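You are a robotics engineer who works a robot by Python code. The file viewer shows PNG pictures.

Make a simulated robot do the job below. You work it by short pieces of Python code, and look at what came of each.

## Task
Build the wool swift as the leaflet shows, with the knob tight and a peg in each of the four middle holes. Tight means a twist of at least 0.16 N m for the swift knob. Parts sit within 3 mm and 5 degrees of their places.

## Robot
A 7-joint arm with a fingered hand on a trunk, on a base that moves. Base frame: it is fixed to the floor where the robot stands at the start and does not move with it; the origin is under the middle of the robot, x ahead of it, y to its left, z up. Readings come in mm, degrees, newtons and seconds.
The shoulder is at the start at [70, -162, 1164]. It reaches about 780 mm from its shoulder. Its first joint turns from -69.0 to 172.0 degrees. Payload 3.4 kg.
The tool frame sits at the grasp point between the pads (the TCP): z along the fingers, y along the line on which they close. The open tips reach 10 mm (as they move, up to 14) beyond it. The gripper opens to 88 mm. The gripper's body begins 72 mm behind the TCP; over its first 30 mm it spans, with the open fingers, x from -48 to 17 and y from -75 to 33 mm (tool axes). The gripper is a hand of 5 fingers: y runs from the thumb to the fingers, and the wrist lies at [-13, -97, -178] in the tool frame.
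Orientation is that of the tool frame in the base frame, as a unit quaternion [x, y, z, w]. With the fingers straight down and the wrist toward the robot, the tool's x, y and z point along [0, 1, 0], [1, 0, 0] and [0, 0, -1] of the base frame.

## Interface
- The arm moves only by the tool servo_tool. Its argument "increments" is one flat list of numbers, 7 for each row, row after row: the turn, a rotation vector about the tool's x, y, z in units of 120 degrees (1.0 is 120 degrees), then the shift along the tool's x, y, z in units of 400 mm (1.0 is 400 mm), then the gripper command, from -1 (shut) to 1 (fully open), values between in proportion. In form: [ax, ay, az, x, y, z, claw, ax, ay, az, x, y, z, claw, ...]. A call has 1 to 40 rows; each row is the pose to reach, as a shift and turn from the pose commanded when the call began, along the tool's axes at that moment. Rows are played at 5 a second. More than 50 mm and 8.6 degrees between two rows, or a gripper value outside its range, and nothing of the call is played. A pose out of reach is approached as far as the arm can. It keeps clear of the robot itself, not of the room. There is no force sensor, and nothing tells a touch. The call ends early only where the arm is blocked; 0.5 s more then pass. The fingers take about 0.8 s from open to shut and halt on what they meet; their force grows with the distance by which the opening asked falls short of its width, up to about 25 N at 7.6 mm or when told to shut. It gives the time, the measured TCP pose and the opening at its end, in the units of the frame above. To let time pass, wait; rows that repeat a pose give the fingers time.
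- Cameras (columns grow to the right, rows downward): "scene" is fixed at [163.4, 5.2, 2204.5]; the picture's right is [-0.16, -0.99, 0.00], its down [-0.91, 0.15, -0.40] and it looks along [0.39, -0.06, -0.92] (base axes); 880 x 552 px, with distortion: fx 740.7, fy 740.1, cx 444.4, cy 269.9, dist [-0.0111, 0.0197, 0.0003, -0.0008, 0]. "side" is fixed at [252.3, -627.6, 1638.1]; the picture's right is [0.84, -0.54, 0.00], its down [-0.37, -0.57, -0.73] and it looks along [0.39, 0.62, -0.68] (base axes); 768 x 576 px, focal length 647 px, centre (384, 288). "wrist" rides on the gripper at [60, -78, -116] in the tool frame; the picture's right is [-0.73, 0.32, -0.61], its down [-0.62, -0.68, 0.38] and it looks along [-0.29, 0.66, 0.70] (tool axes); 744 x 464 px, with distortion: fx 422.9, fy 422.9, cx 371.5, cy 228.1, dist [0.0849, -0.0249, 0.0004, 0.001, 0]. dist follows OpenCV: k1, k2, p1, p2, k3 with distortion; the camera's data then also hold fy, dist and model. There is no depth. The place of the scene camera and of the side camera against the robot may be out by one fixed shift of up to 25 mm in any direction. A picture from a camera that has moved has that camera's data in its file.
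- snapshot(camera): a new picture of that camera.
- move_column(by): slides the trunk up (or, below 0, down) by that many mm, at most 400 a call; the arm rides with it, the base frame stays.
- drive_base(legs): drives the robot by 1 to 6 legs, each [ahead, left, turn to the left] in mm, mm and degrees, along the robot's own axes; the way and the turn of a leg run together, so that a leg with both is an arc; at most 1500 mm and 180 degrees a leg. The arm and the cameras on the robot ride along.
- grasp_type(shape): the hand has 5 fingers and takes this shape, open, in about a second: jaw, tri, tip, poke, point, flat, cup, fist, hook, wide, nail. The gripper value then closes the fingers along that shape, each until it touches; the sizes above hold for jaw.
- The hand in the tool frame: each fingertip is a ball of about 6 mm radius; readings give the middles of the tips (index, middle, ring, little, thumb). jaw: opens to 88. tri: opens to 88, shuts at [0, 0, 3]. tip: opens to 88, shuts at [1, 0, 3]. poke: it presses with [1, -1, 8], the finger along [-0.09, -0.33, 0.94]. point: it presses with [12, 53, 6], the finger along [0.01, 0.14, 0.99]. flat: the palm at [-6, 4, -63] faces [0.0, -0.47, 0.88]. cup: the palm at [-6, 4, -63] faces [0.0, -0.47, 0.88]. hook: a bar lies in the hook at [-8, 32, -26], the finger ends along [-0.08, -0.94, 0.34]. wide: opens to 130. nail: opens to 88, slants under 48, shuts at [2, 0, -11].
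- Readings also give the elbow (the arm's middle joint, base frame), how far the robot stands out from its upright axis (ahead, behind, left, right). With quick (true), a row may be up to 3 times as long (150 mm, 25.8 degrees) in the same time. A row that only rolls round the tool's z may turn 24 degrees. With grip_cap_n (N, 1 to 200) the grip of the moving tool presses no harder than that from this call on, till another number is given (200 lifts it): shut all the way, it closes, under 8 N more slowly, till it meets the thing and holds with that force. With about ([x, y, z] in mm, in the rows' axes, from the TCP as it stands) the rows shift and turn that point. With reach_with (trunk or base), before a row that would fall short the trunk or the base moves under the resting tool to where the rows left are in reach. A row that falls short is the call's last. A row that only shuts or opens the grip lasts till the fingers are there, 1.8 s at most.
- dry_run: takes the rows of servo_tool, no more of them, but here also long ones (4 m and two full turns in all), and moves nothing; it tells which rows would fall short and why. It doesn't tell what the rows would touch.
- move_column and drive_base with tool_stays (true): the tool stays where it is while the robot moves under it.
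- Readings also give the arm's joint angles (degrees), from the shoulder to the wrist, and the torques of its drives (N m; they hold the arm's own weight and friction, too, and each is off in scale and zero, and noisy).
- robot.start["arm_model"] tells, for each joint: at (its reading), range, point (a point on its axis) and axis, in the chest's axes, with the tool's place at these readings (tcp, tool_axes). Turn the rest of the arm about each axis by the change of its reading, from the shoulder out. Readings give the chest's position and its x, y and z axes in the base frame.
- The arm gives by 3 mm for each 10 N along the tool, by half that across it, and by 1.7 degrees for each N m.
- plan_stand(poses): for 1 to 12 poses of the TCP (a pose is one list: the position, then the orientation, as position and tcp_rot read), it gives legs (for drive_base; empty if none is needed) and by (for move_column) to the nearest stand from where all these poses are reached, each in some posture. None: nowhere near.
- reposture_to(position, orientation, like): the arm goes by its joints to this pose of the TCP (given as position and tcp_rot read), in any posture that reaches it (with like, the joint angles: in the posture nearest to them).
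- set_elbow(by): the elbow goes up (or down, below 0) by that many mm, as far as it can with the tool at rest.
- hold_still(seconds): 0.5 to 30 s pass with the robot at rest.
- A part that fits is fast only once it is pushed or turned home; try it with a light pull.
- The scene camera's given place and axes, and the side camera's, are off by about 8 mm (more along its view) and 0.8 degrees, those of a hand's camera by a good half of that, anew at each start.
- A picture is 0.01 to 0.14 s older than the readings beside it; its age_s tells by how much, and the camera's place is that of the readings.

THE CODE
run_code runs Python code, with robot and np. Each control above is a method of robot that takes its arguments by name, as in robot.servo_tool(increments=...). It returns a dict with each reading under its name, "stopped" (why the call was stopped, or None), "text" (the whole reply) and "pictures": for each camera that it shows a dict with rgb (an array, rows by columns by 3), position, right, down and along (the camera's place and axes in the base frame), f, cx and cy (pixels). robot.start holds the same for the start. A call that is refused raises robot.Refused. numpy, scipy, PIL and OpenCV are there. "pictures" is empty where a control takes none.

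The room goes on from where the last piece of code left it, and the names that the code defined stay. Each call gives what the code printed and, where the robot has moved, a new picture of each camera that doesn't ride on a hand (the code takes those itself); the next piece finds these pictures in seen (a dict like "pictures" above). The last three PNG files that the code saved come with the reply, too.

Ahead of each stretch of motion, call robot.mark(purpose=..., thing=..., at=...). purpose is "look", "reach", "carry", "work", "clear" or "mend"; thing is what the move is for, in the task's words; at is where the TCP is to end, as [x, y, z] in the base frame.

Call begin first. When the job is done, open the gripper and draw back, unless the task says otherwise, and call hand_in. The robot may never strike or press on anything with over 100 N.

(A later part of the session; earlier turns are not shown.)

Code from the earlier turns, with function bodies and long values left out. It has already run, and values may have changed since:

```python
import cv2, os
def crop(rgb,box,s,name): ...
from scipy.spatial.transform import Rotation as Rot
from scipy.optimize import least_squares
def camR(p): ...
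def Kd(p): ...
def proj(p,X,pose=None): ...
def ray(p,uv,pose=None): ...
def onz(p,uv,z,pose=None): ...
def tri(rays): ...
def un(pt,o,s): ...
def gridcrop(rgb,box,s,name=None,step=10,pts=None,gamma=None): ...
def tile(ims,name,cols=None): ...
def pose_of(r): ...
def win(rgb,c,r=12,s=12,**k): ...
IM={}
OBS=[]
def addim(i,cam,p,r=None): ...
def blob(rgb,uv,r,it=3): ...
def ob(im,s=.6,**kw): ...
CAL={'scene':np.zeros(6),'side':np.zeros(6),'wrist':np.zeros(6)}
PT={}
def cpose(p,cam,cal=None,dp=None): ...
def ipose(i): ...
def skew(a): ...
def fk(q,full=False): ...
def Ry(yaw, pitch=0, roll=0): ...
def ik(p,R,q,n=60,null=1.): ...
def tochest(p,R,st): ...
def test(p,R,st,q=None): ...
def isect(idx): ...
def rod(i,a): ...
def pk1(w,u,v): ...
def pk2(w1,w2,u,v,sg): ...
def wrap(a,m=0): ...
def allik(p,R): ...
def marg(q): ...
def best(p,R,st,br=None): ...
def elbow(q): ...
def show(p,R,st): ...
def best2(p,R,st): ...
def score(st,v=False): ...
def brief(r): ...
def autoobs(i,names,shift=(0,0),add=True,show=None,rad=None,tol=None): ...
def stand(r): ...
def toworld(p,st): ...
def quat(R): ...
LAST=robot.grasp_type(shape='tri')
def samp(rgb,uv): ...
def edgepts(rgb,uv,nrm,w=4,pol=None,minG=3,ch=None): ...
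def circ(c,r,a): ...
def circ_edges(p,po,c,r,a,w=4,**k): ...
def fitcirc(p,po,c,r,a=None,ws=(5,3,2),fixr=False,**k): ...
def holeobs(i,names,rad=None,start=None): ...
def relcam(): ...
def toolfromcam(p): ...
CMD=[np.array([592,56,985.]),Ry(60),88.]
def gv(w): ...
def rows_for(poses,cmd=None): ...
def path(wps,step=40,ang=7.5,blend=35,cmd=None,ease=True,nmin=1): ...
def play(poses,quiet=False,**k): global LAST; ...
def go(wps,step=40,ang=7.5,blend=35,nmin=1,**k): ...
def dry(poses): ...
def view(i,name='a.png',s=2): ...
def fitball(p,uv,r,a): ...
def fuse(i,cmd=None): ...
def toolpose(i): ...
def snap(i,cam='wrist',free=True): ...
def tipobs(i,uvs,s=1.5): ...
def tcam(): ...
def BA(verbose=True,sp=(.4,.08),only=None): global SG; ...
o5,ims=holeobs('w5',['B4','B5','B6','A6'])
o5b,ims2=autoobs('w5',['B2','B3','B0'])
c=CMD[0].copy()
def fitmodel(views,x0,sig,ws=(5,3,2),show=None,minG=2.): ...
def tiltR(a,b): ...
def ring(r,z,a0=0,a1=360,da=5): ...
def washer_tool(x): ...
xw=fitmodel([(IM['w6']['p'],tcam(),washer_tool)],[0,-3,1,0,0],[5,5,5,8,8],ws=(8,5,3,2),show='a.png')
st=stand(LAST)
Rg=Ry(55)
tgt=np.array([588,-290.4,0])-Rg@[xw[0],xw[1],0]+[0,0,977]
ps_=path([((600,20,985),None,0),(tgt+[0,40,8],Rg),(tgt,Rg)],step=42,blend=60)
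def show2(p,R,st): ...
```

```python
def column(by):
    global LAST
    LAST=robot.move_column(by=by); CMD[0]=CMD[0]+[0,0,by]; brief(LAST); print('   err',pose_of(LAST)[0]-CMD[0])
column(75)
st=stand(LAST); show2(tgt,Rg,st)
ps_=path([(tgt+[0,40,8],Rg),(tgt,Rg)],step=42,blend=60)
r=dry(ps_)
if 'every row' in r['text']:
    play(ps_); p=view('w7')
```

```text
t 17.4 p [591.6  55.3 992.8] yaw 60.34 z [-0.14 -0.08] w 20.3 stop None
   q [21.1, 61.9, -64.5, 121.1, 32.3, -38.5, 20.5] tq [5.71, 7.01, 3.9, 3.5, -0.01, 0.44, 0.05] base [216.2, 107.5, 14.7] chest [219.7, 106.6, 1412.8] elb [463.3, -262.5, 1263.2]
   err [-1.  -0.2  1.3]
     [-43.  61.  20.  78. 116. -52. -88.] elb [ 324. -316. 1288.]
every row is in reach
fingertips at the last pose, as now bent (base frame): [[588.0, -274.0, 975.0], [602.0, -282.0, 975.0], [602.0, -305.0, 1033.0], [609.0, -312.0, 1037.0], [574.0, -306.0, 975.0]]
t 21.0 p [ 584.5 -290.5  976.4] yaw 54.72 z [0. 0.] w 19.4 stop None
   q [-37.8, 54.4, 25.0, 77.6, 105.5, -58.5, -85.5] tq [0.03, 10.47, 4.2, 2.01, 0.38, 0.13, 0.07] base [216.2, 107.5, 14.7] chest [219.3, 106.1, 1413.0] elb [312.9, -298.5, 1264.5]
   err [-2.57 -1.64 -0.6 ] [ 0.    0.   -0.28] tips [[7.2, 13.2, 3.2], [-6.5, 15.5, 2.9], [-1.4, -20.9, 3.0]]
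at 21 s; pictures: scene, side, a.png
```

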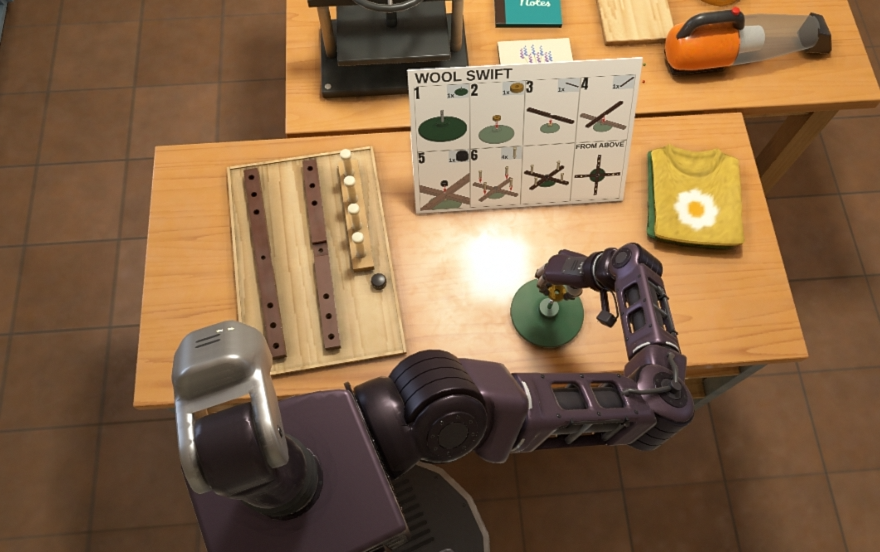

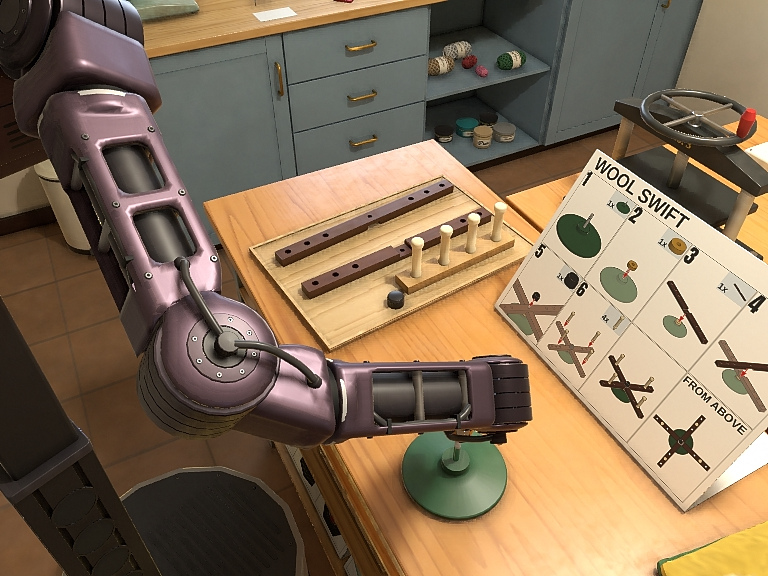

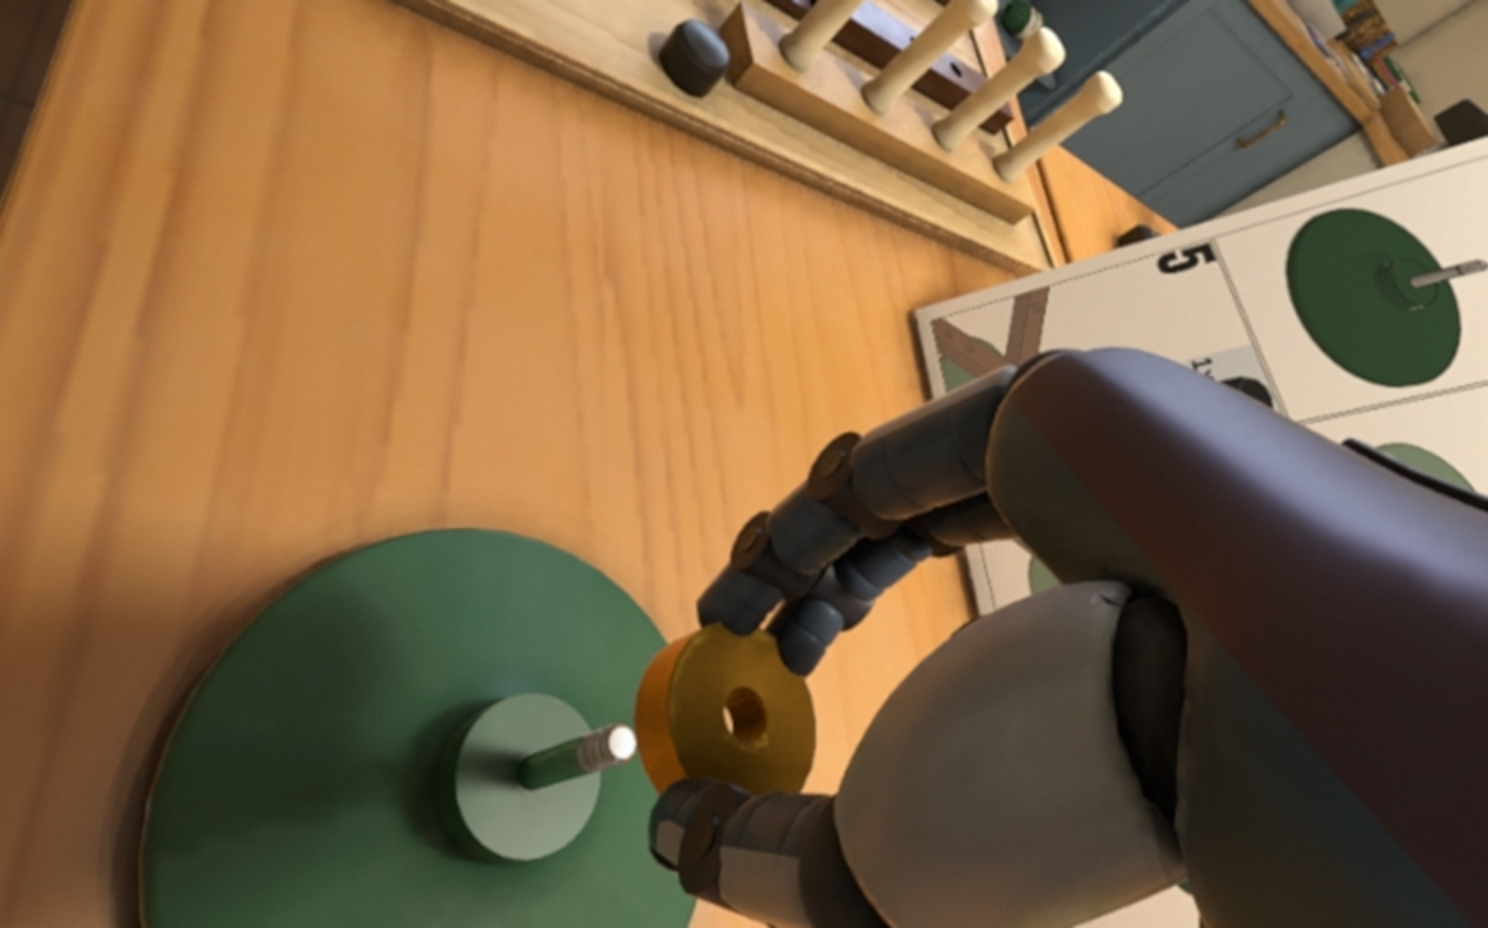

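```python
fuse('w7',None); p=IM['w7']['p']; po=ipose('w7')
print(toolfromcam(IM['w7']['orig'])[0],toolpose('w7')[0])
gridcrop(p['rgb'],(215,300,420,440),7,'a.png',gamma=.7,pts=proj(p,[PT['S'],PT['H']],po))
xw2=fitmodel([(p,tcam(),washer_tool)],xw,[5,5,5,8,8],ws=(4,3,2),show='b.png')
gridcrop(p['rgb'],(440,0,744,220),4,'c.png',pts=proj(p,[PT[n] for n in('L2','P1','P2','A2','A1')],po))
```

```text
[ 585.03 -290.56  976.04] [ 584.64 -290.52  976.3 ]
fit [-2.43 -0.98  2.14  1.24 -1.43] +- [0.13 0.14 0.25 0.52 0.31] med px 0.16 n 87
at 21 s; pictures: a.png, b.png, c.png
```

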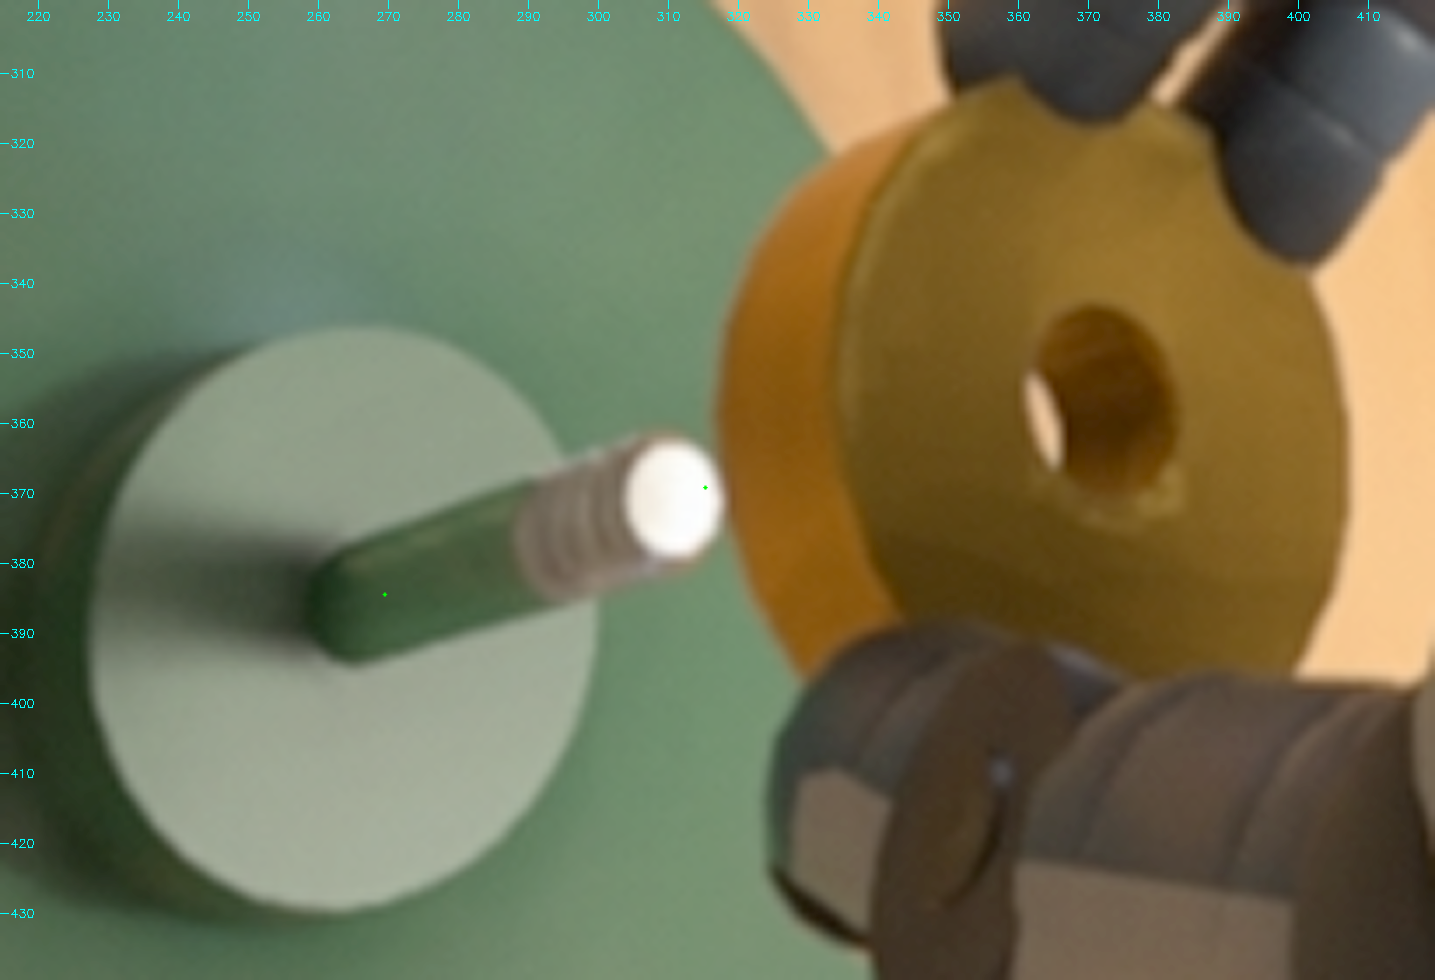

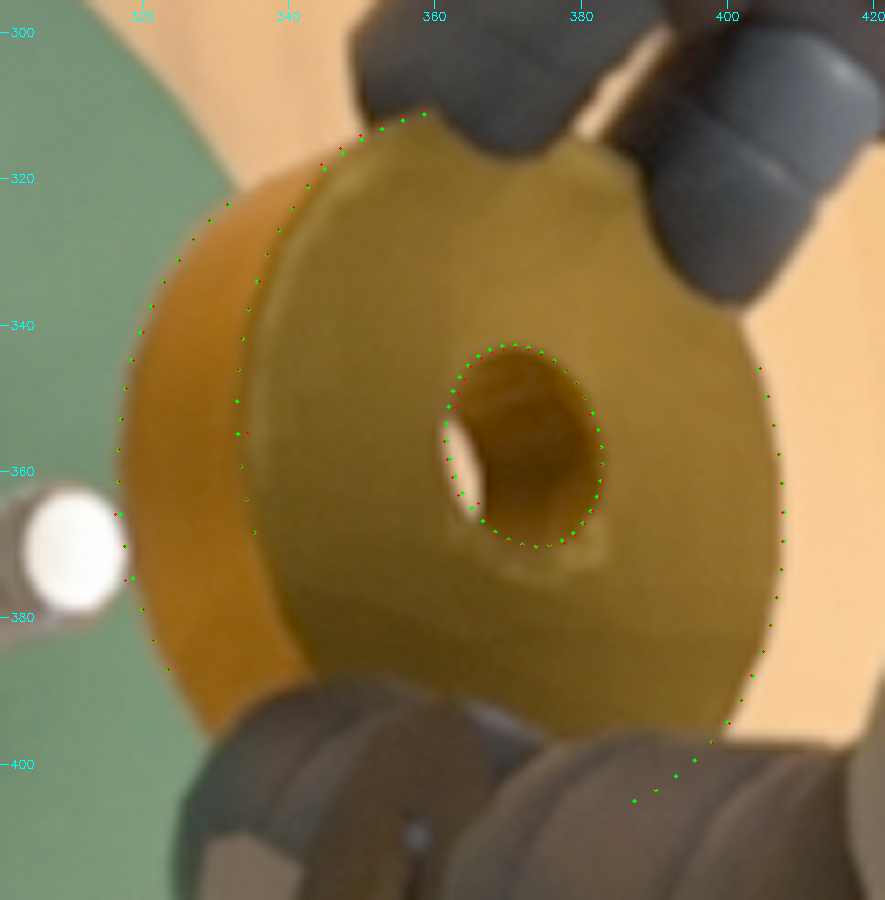

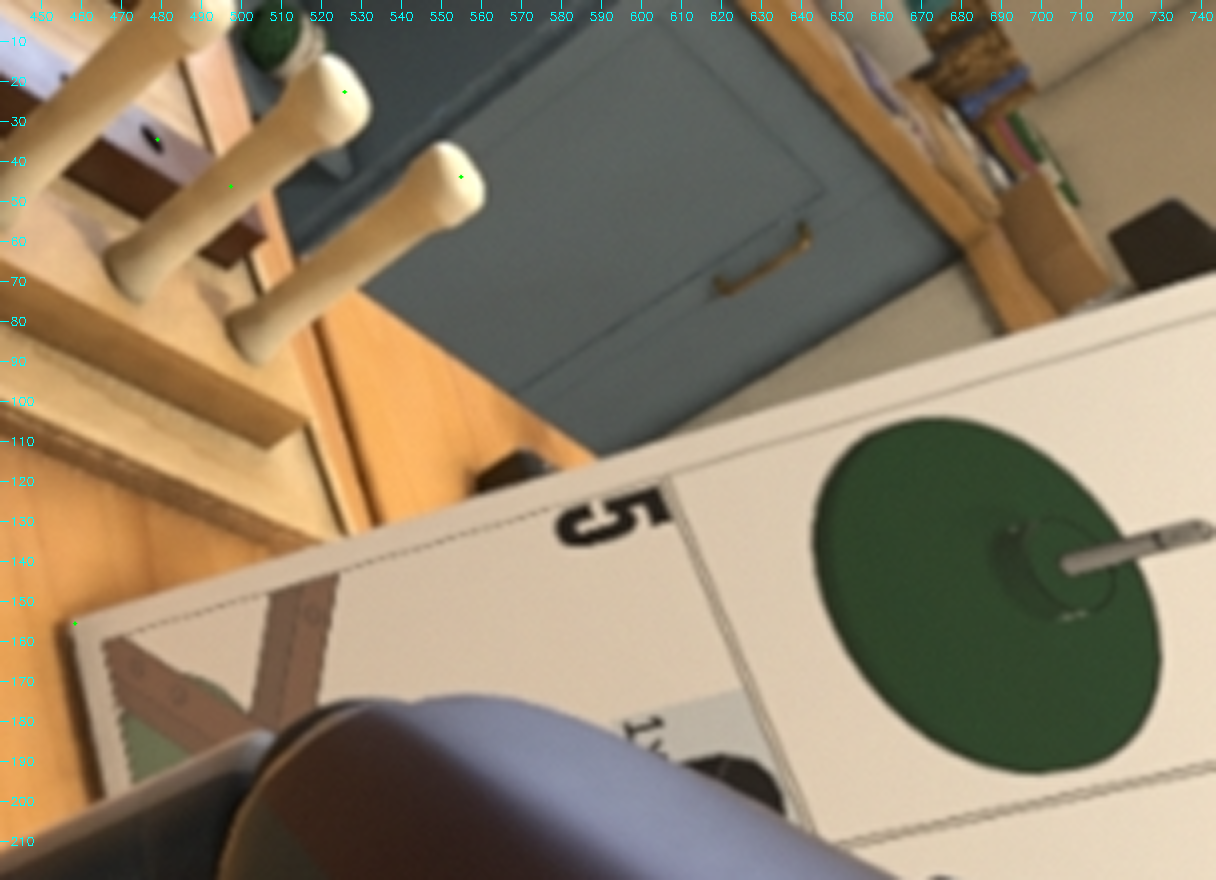

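```python
def show_fit(p,e,s=6,m=12,extra=None):
    lo=e.min(0)-m;hi=e.max(0)+m
    return gridcrop(p['rgb'],(*lo,*hi),min(s,460/(hi-lo).max()),step=0,pts=e if extra is None else np.vstack([e,extra]),gamma=.7)
ims=[];new={}
c0=onz(p,(263.5,388),PT['H'][2],po)
c,r,e,m=fitcirc(p,po,c0,19,ws=(5,3,2),pol=-1); print('hub w7',c,r,m); ims.append(show_fit(p,e)); new[('w7','H')]=proj(p,c,po)[0]
c,r,e,m=fitcirc(p,po,onz(p,(310.8,370.7),PT['S'][2],po),3.2,ws=(2.5,2),pol=-1); print('tip w7',c,r,m); ims.append(show_fit(p,e,14)); new[('w7','S')]=proj(p,c,po)[0]
for i in('sc0','sd0'):
    pp=IM[i]['p'];pq=ipose(i)
    c,r,e,m=fitcirc(pp,pq,PT['H'],18.5,ws=(2,2),pol=-1,minG=2); print('hub',i,c,r,m); ims.append(show_fit(pp,e,12)); new[(i,'H')]=proj(pp,c,pq)[0]
    c,r,e,m=fitcirc(pp,pq,PT['H']-[0,0,25],70,ws=(5,3,2),ch=(1,-.7,0),pol=1); print('rim',i,c,r,m); ims.append(show_fit(pp,e,12))
tile(ims,'a.png',3)
print(new,[(o[0],o[1],o[2]) for o in OBS if o[1] in('H','S')])
```

```text
hub w7 [ 586.04 -291.01  892.6 ] 18.031758059727043 0.029576712211753176
tip w7 [ 585.84 -291.05  934.18] 3.0736864483807946 0.02682110753726974
hub sc0 [ 588.17 -290.43  892.6 ] 18.07283488783726 0.11334514023452336
rim sc0 [ 587.39 -289.61  867.6 ] 70.24197285269344 0.3027270628450083
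hub sd0 [ 588.04 -290.32  892.6 ] 17.89711519638501 0.10774608973812505
rim sd0 [ 587.64 -290.86  867.6 ] 69.84705986102307 0.23566450223211177
{('w7', 'H'): array([265.72, 385.82]), ('w7', 'S'): array([310.89, 370.81]), ('sc0', 'H'): array([548.79, 306.78]), ('sd0', 'H'): array([455.27, 458.49])} [('sc0', 'S', array([552.15, 299.15])), ('sc0', 'H', array([548.95, 306.95])), ('sd0', 'S', array([457.69, 440.31])), ('sd0', 'H', array([455.56, 458.69]))]
at 21 s; pictures: a.png
```

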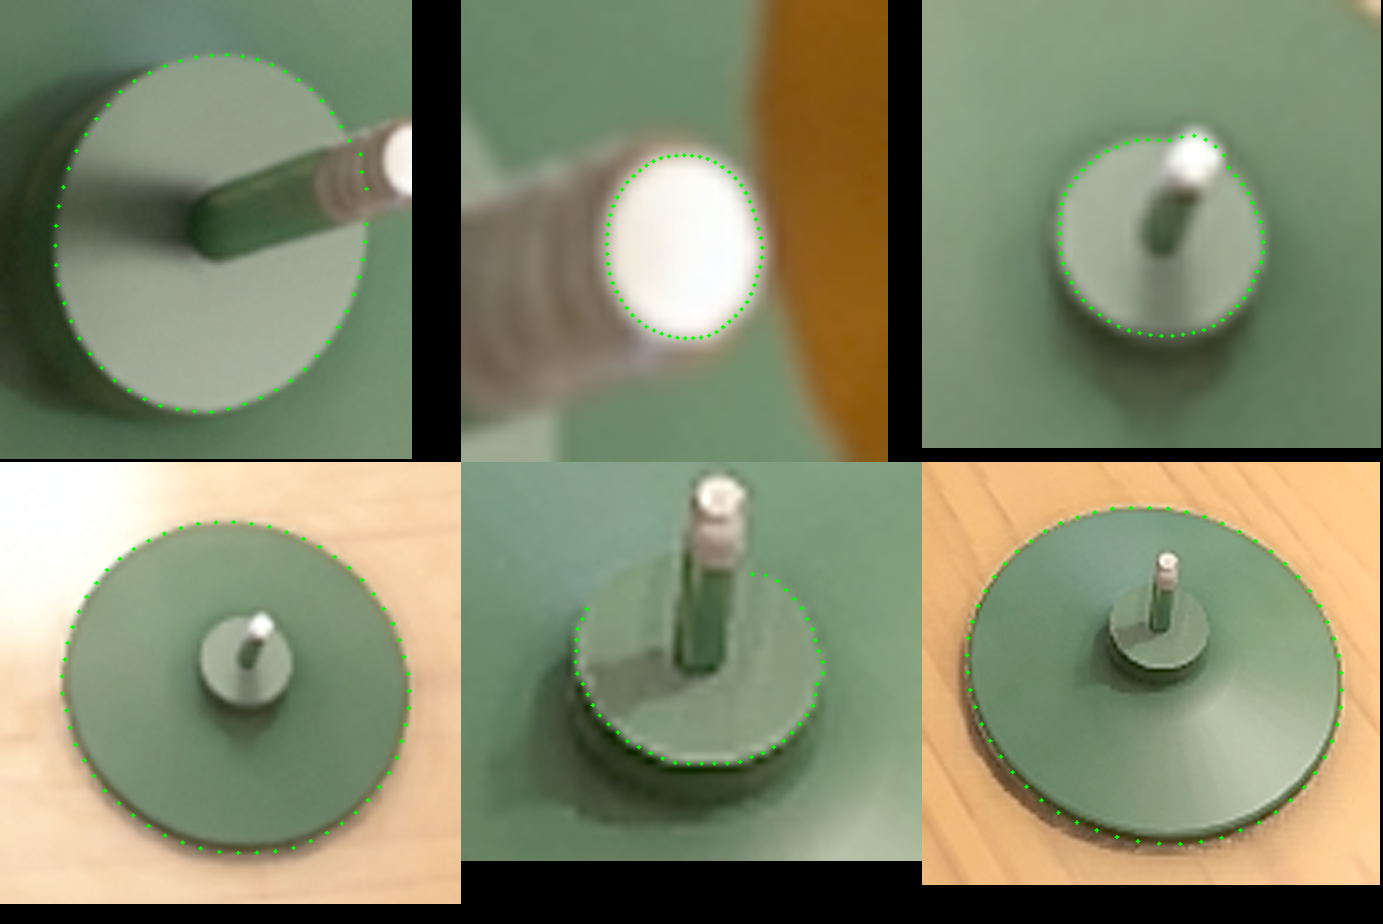

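```python
OBS[:]=[o for o in OBS if (o[0],o[1]) not in new]
for (i,n),q in new.items(): OBS.append((i,n,q,.2))
OBS.append(('w7','A2',blob(p['rgb'],(477.7,34.3),4),.4)); ob('w7',L2=(457.7,154.8))
BA(); po=ipose('w7')
for n in ['A0','A3','A4','B0','S','H','P1','P4','T1']: print(n,PT[n],SG[2][n])
c,r,e,m=fitcirc(p,po,PT['H'],18,ws=(3,2),pol=-1); print('hub w7',c,r,m)
pt,Rt=toolpose('w7'); print('tool',pt,np.degrees(Rot.from_matrix(Rt@CMD[1].T).as_rotvec()))
wb=xw2[:3]+tiltR(*xw2[3:])@[0,0,10]
print('washer top',pt+Rt@xw2[:3],'bottom',pt+Rt@wb,'tip',PT['S'])
```

```text
scene [ 8.02  6.38 12.78 -0.7   0.97  0.43] +- [4.43 4.92 2.41 0.2  0.18 0.11]
side [ 2.27  9.12  5.08 -0.    0.45  0.42] +- [2.8  2.11 2.23 0.1  0.14 0.09]
wrist [ -2.39 -10.29   5.3    0.62   0.34   0.22] +- [0.37 0.45 1.12 0.09 0.08 0.1 ]
sc0 rms 0.15 [] 
sd0 rms 0.16 [] 
w0 rms 0.29 [] [ 0.04  0.08 -0.18 -0.08  0.06 -0.03]
w1 rms 0.06 [] [-0.47  0.14 -0.11  0.03  0.03 -0.01]
w2 rms 0.05 [] [ 0.12  0.06 -0.08  0.05 -0.03 -0.01]
w3 rms 0.06 [] [ 0.14 -0.22  0.13  0.01 -0.03 -0.02]
w4 rms 0.03 [] [-0.16 -0.16 -0.04  0.    0.02  0.03]
w5 rms 0.04 [] [-0.08  0.54  0.01  0.02 -0.   -0.  ]
w7 rms 0.17 [] [ 0.43  0.2   0.18  0.03 -0.03 -0.  ]
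tips rms 1.3 [] 
A0 [780.42 116.63 876.67] [1.   0.74 1.08]
A3 [880.18 116.97 885.77] [0.95 0.86 0.86]
A4 [680.06 116.17 885.76] [0.77 0.53 0.86]
B0 [779.32 226.1  885.76] [0.8  0.69 0.86]
S [ 585.81 -290.94  934.52] [1.36 0.69 1.45]
H [ 585.81 -290.91  893.33] [1.35 0.7  1.62]
P1 [936.69  40.81 958.48] [1.45 1.26 1.19]
P4 [756.83  39.9  958.47] [1.24 1.   1.18]
T1 [537.83 484.72 859.15] [1.33 1.74 2.08]
hub w7 [ 585.79 -290.91  893.33] 18.04083540932332 0.02692793457536169
tool [ 585.08 -290.31  976.47] [ 0.02  0.05 -0.22]
washer top [ 586.49 -292.52  974.32] bottom [ 586.56 -292.83  964.33] tip [ 585.81 -290.94  934.52]
at 21 s; pictures: none, as the robot has not moved
```

```python
for i in('w3','w4'):
    c,r,e,m=fitcirc(IM[i]['p'],ipose(i),PT['W'],16,ws=(3,2)); print(c,r,m)
xw2=fitmodel([(p,tcam(),washer_tool)],xw2,[5,5,5,8,8],ws=(3,2))
wb=xw2[:3]+tiltR(*xw2[3:])@[0,0,10]
print('washer top',pt+Rt@xw2[:3],'bottom',pt+Rt@wb,'tip',PT['S'])
# check on the fitting method with the washer resting on the tray (w4)
p4,R4=toolpose('w4'); x4=fitmodel([(IM['w4']['p'],tcam(),washer_tool)],[*(R4.T@(PT['W']-p4)),0,0],[5,5,5,8,8],ws=(3,2)); print(R4.T@(PT['W']-p4))
```

```text
[591.45  55.14 877.67] 15.731890640418596 0.05456964251872076
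[591.78  55.14 877.67] 15.729444431996562 0.1141990938420534
fit [-1.88 -1.6   1.48  1.28 -1.42] +- [0.13 0.15 0.26 0.53 0.31] med px 0.16 n 87
washer top [ 585.69 -292.71  974.99] bottom [ 585.76 -293.03  964.99] tip [ 585.81 -290.94  934.52]
fit [ 0.89 -0.7  22.71  2.27 -1.38] +- [0.13 0.14 0.29 0.71 0.43] med px 0.14 n 89
[ 1.02 -0.93 22.48]
at 21 s; pictures: none, as the robot has not moved
```

```python
wt=np.array([-1.75,-1.7,11.3]); d=PT['S']+[0,0,3]-(pt+Rt@wt); print(d)
go([(CMD[0]+d,)],step=14)
p=snap('w8',free=False); po=ipose('w8')
gridcrop(p['rgb'],(215,280,440,464),6,'a.png',gamma=.7,pts=proj(p,np.vstack([PT['S'],PT['H'],circ(PT['H'],18,np.arange(0,6.3,.2))]),po))
```

```text
[  0.29   1.77 -27.65]
t 22.3 p [ 586.4 -288.   949.6] yaw 54.83 z [0. 0.] w 19.3 stop None
   q [-32.0, 52.6, 20.1, 72.3, 104.4, -58.3, -88.9] tq [0.98, 10.08, 3.93, 1.54, 0.38, 0.07, 0.01] base [216.2, 107.5, 14.7] chest [219.3, 106.1, 1413.0] elb [322.4, -287.7, 1248.9]
   err [-0.96 -0.91  0.25] [ 0.    0.   -0.17] tips [[8.2, 14.6, 3.6], [-7.9, 15.3, 3.3], [0.3, -20.5, 3.2]]
at 22 s; pictures: scene, side, a.png
```

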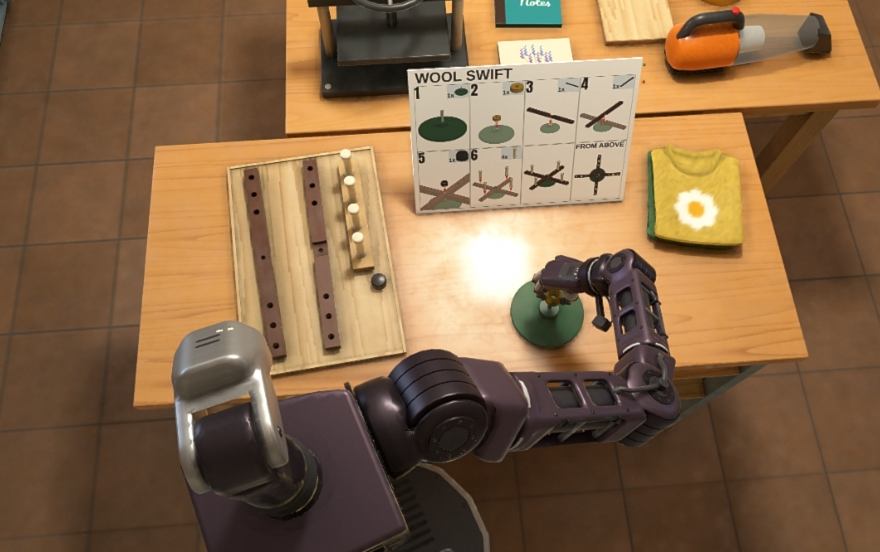

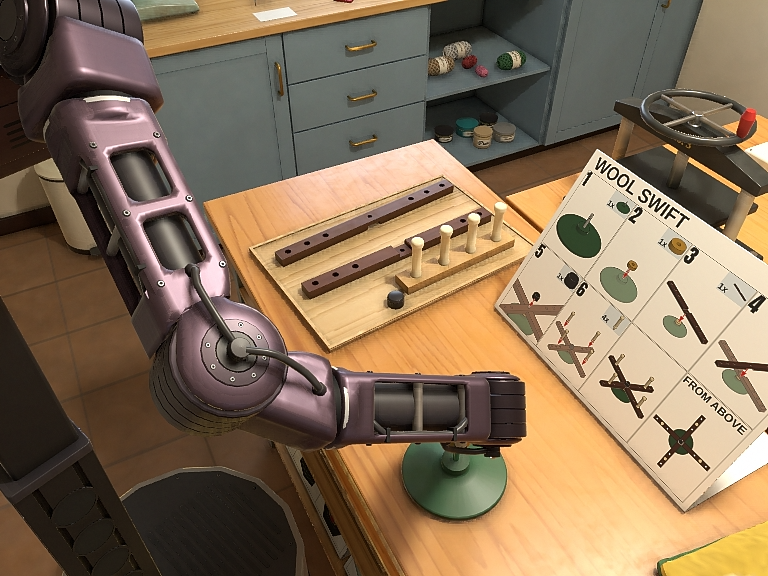

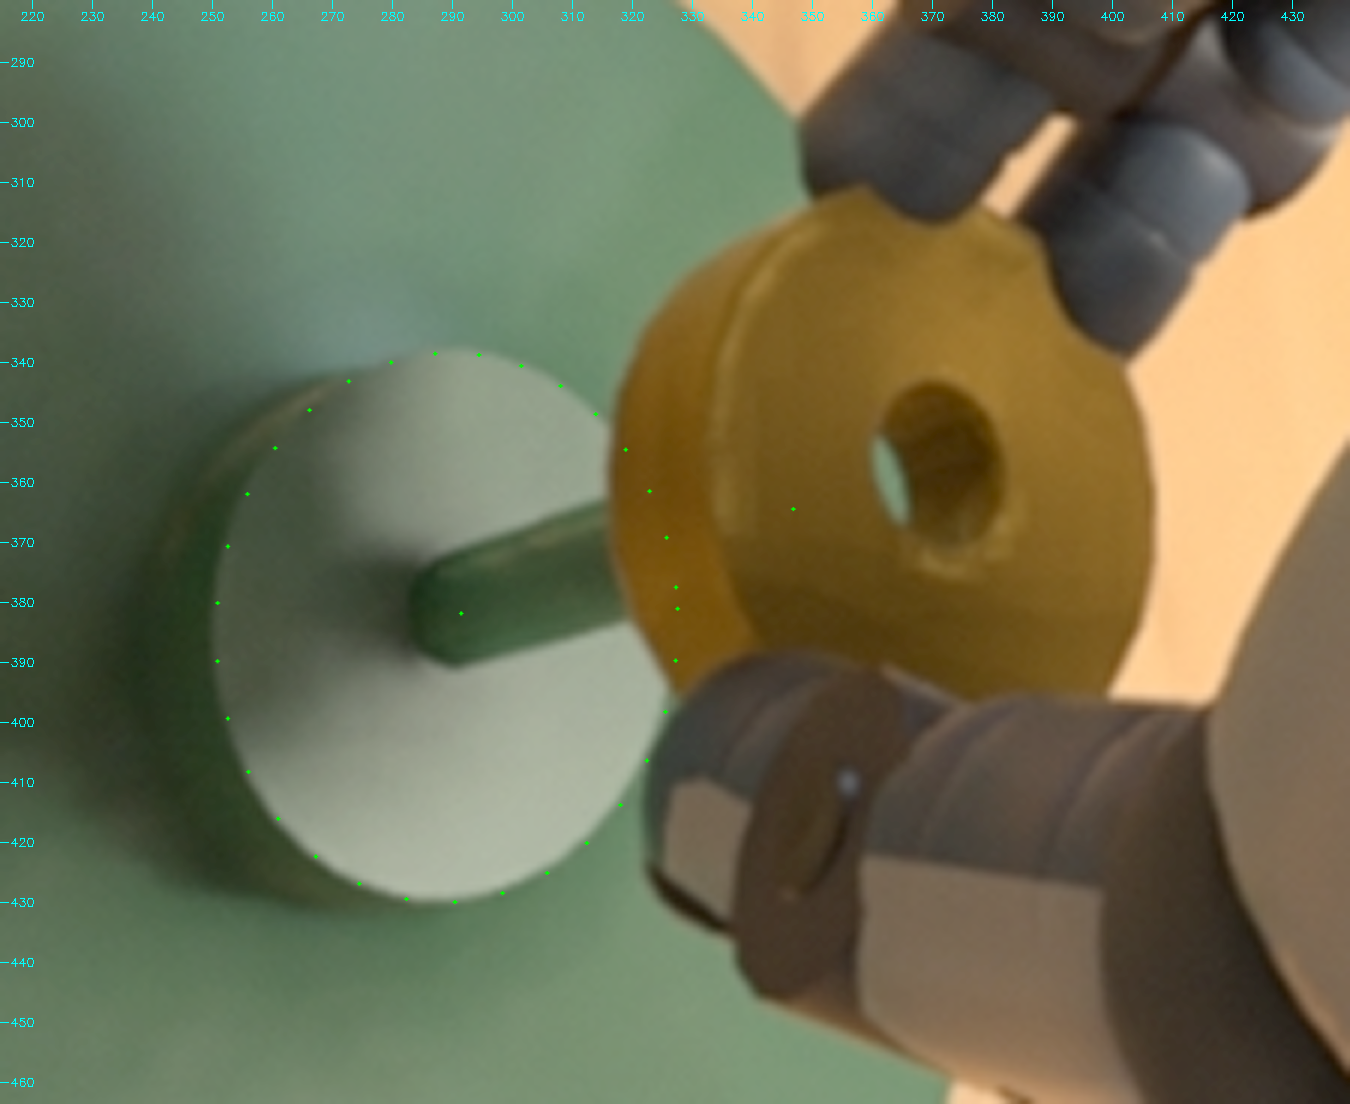

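```python
def handmask(uv):
    # True where the hand does not cover the picture (tri/jaw, nearly shut)
    poly=np.array([(345,290),(370,245),(410,210),(510,172),(560,168),(744,240),(744,464),(372,464),(335,450),(318,420),(312,360),(320,325)],np.float32)
    return np.array([cv2.pointPolygonTest(poly,(float(a),float(b)),True)<-3 for a,b in uv])
p7=IM['w7']['p'];po7=ipose('w7')
def rimfn(x): return [(ring(x[0],x[1],-70,170,3)+[*PT['H'][:2],0],{'mask':handmask,'ch':(1,-.7,0),'pol':1,'out':PT['H']})]
xr=fitmodel([(p7,po7,rimfn)],[70,868],[3,5],ws=(8,4,2),show='b.png')
def basefn(x):
    c=PT['H']+x
    return [(ring(18.04,0,0,355)+c,{'mask':handmask,'pol':-1,'out':c}),(ring(xr[0],xr[1]-PT['H'][2],-70,170,3)+c,{'mask':handmask,'ch':(1,-.7,0),'pol':1,'out':c})]
p=IM['w8']['p']
xb7=fitmodel([(p7,po7,basefn)],[0,0,0],[2,2,2],ws=(3,2))
xb=fitmodel([(p,ipose('w8'),basefn)],[0,0,0],[2,2,2],ws=(3,2),show='a.png')
xw3=fitmodel([(p,tcam(),washer_tool)],xw2,[5,5,5,8,8],ws=(3,2))
pt8,Rt8=toolpose('w8'); print(pt8-xb, 'washer bottom - tip',pt8+Rt8@(wt+xw3[:3]-xw2[:3])-(PT['S']+xb))
```

```text
fit [ 69.56 867.93] +- [0.04 0.14] med px 0.10 n 45
fit [-0.    0.   -0.01] +- [0.05 0.03 0.12] med px 0.07 n 115
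fit [-0.14  0.27 -0.21] +- [0.05 0.04 0.12] med px 0.11 n 87
fit [-1.37 -2.3   0.69  0.18 -0.09] +- [0.15 0.16 0.28 0.61 0.42] med px 0.18 n 89
[ 586.41 -288.59  949.96] washer bottom - tip [ 0.22 -0.32  4.94]
at 22 s; pictures: b.png, a.png
```

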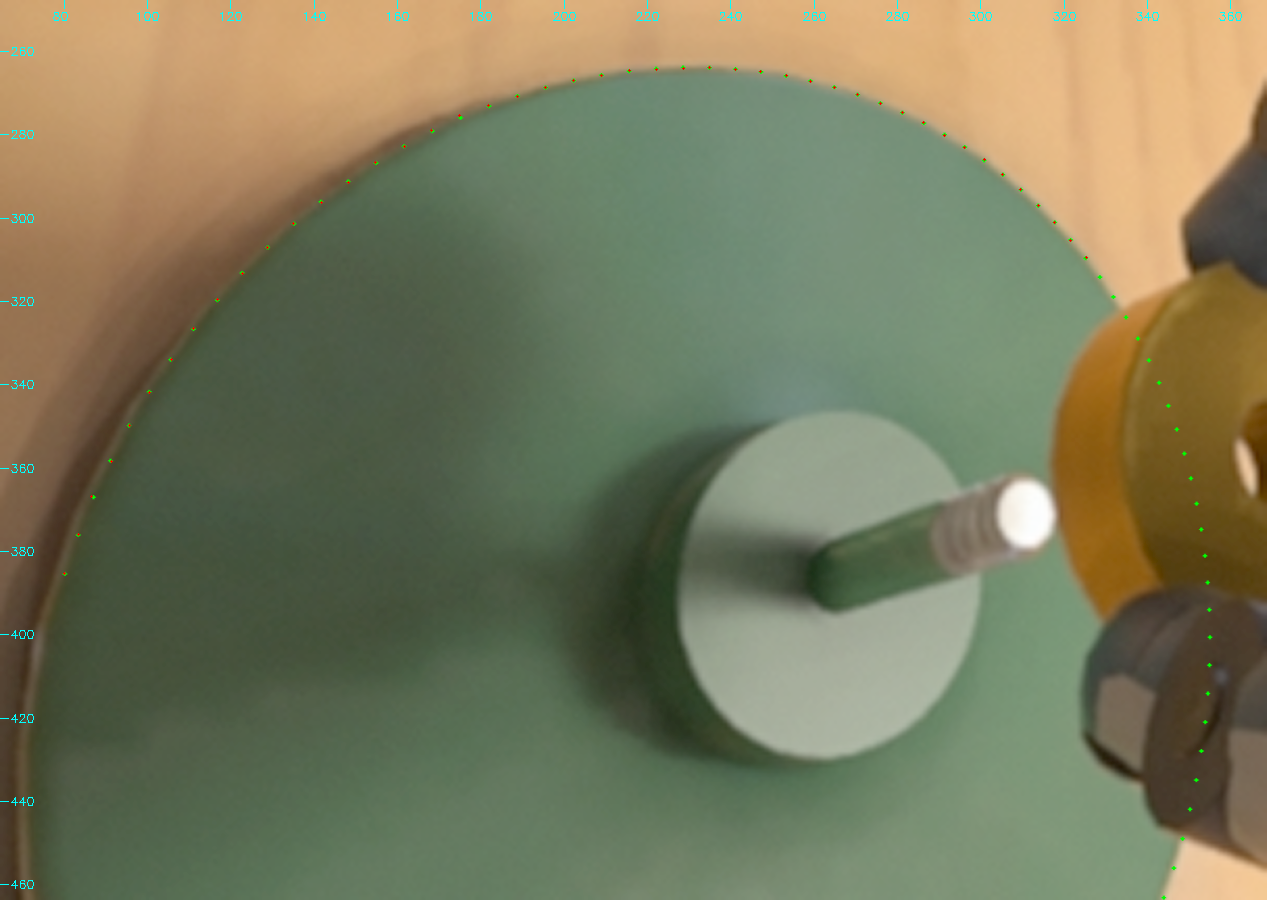

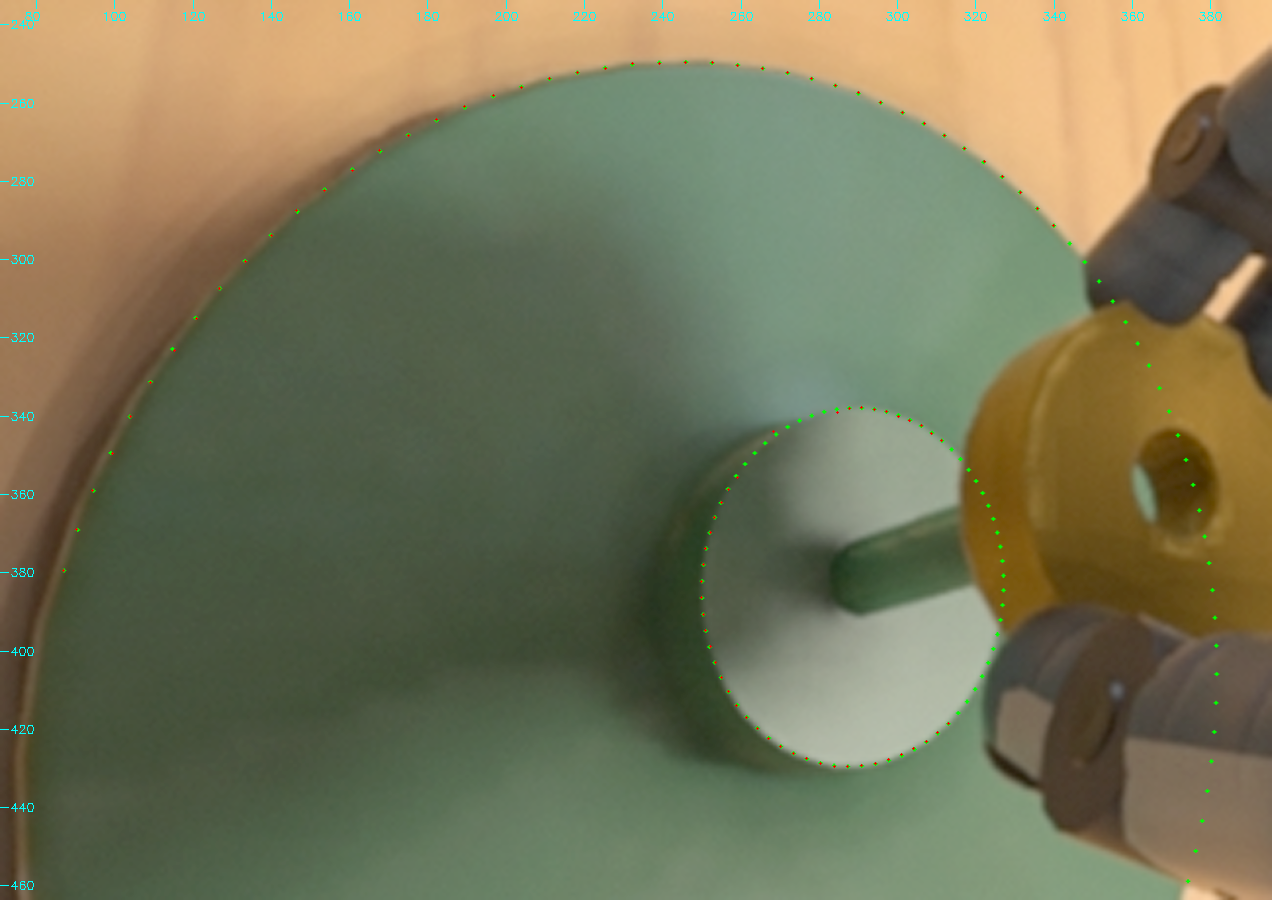

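```python
c=CMD[0]+[-.5,.15,0]
play([(c-[0,0,dz],CMD[1],0) for dz in (2,4,6.5,9.5,13,17)])
p=snap('w9',free=False)
gridcrop(p['rgb'],(215,280,440,464),5,'a.png',gamma=.7)
```

```text
t 23.9 p [ 586.2 -289.2  934.2] yaw 54.83 z [-0.07 -0.22] w 19.3 stop None
   q [-28.7, 51.1, 17.8, 68.5, 103.8, -58.5, -91.6] tq [1.0, 10.22, 3.67, 1.71, 0.36, -0.06, -0.02] base [216.2, 107.5, 14.7] chest [219.2, 106.2, 1413.0] elb [326.2, -286.4, 1236.9]
   err [-0.66 -2.26  1.85] [-0.22  0.07 -0.17] tips [[8.2, 14.6, 3.6], [-7.9, 15.3, 3.3], [0.3, -20.5, 3.2]]
at 24 s; pictures: scene, side, a.png
```

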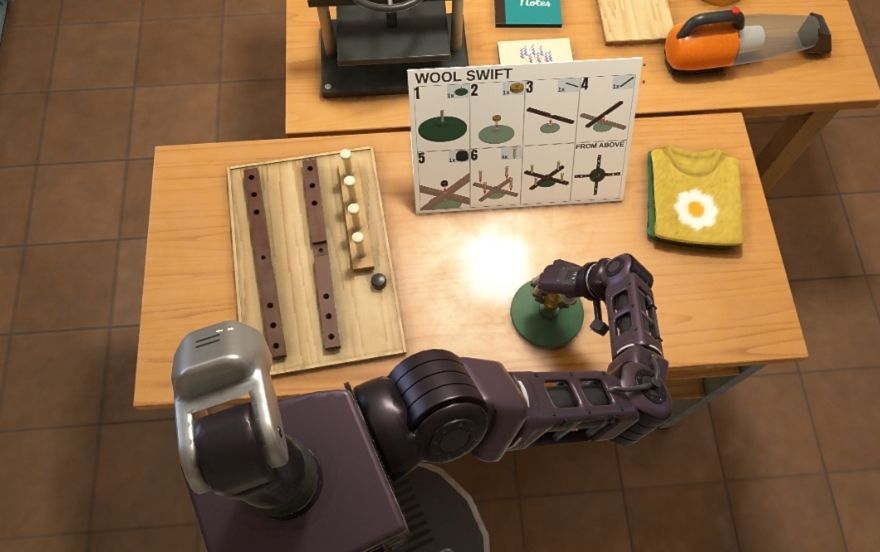

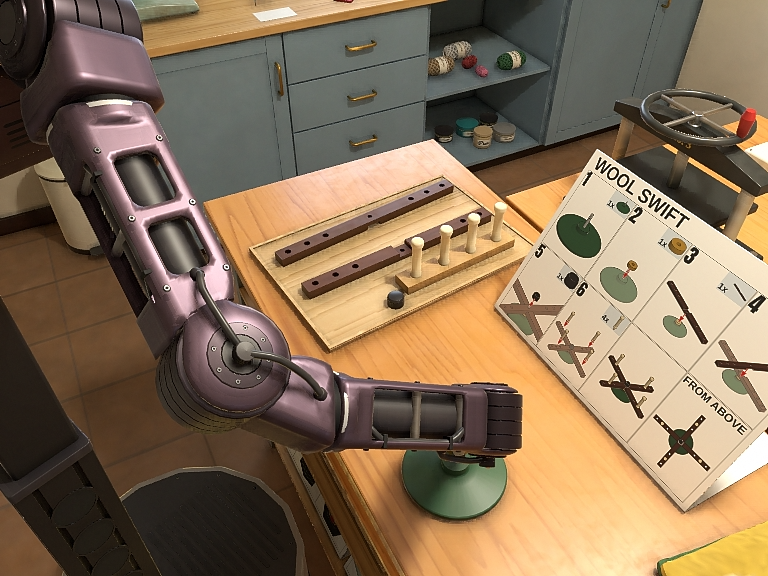

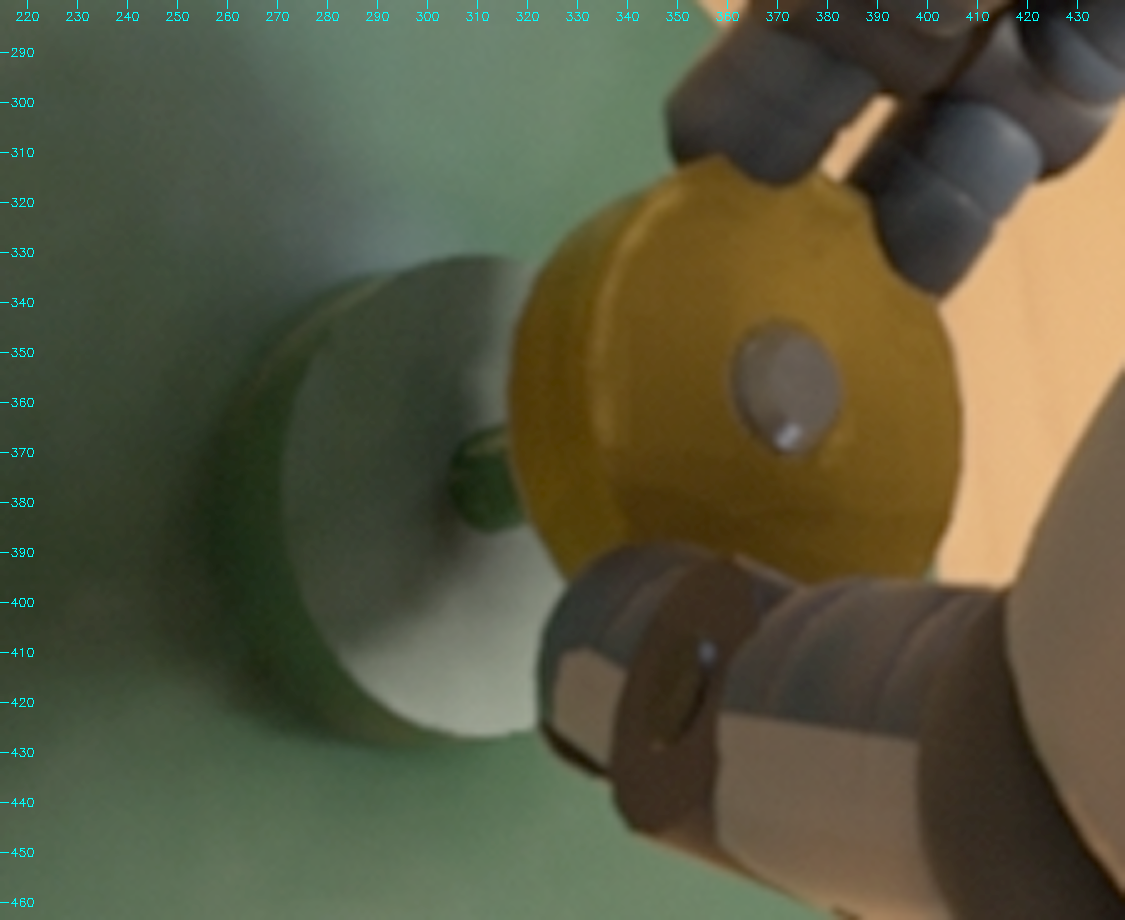

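```python
c=CMD[0].copy()
play([(c-[0,0,dz],CMD[1],0) for dz in (4,10,17,23,27.5,30,31)])
p=snap('w10',free=False)
gridcrop(p['rgb'],(215,280,460,464),5,'a.png',gamma=.7)
xb=fitmodel([(p,ipose('w10'),lambda x:basefn(x)[1:])],[0,0,0],[.7,.7,.7],ws=(4,2))
```

```text
t 25.8 p [ 587.5 -287.6  903.4] yaw 54.98 z [ 0.07 -0.14] w 20.3 stop None
   q [-21.8, 48.4, 14.0, 60.1, 102.7, -59.3, -97.5] tq [0.76, 10.17, 2.54, 1.11, 0.13, -0.07, 0.0] base [216.2, 107.5, 14.7] chest [219.7, 106.5, 1414.2] elb [343.9, -270.2, 1217.7]
   err [ 0.64 -0.66  2.05] [-0.14 -0.07 -0.02] tips [[7.7, 14.2, 3.0], [-6.3, 14.9, 2.4], [0.3, -20.5, 3.2]]
fit [ 1.01 -0.56  0.77] +- [0.13 0.19 0.34] med px 0.13 n 38
at 26 s; pictures: scene, side, a.png
```

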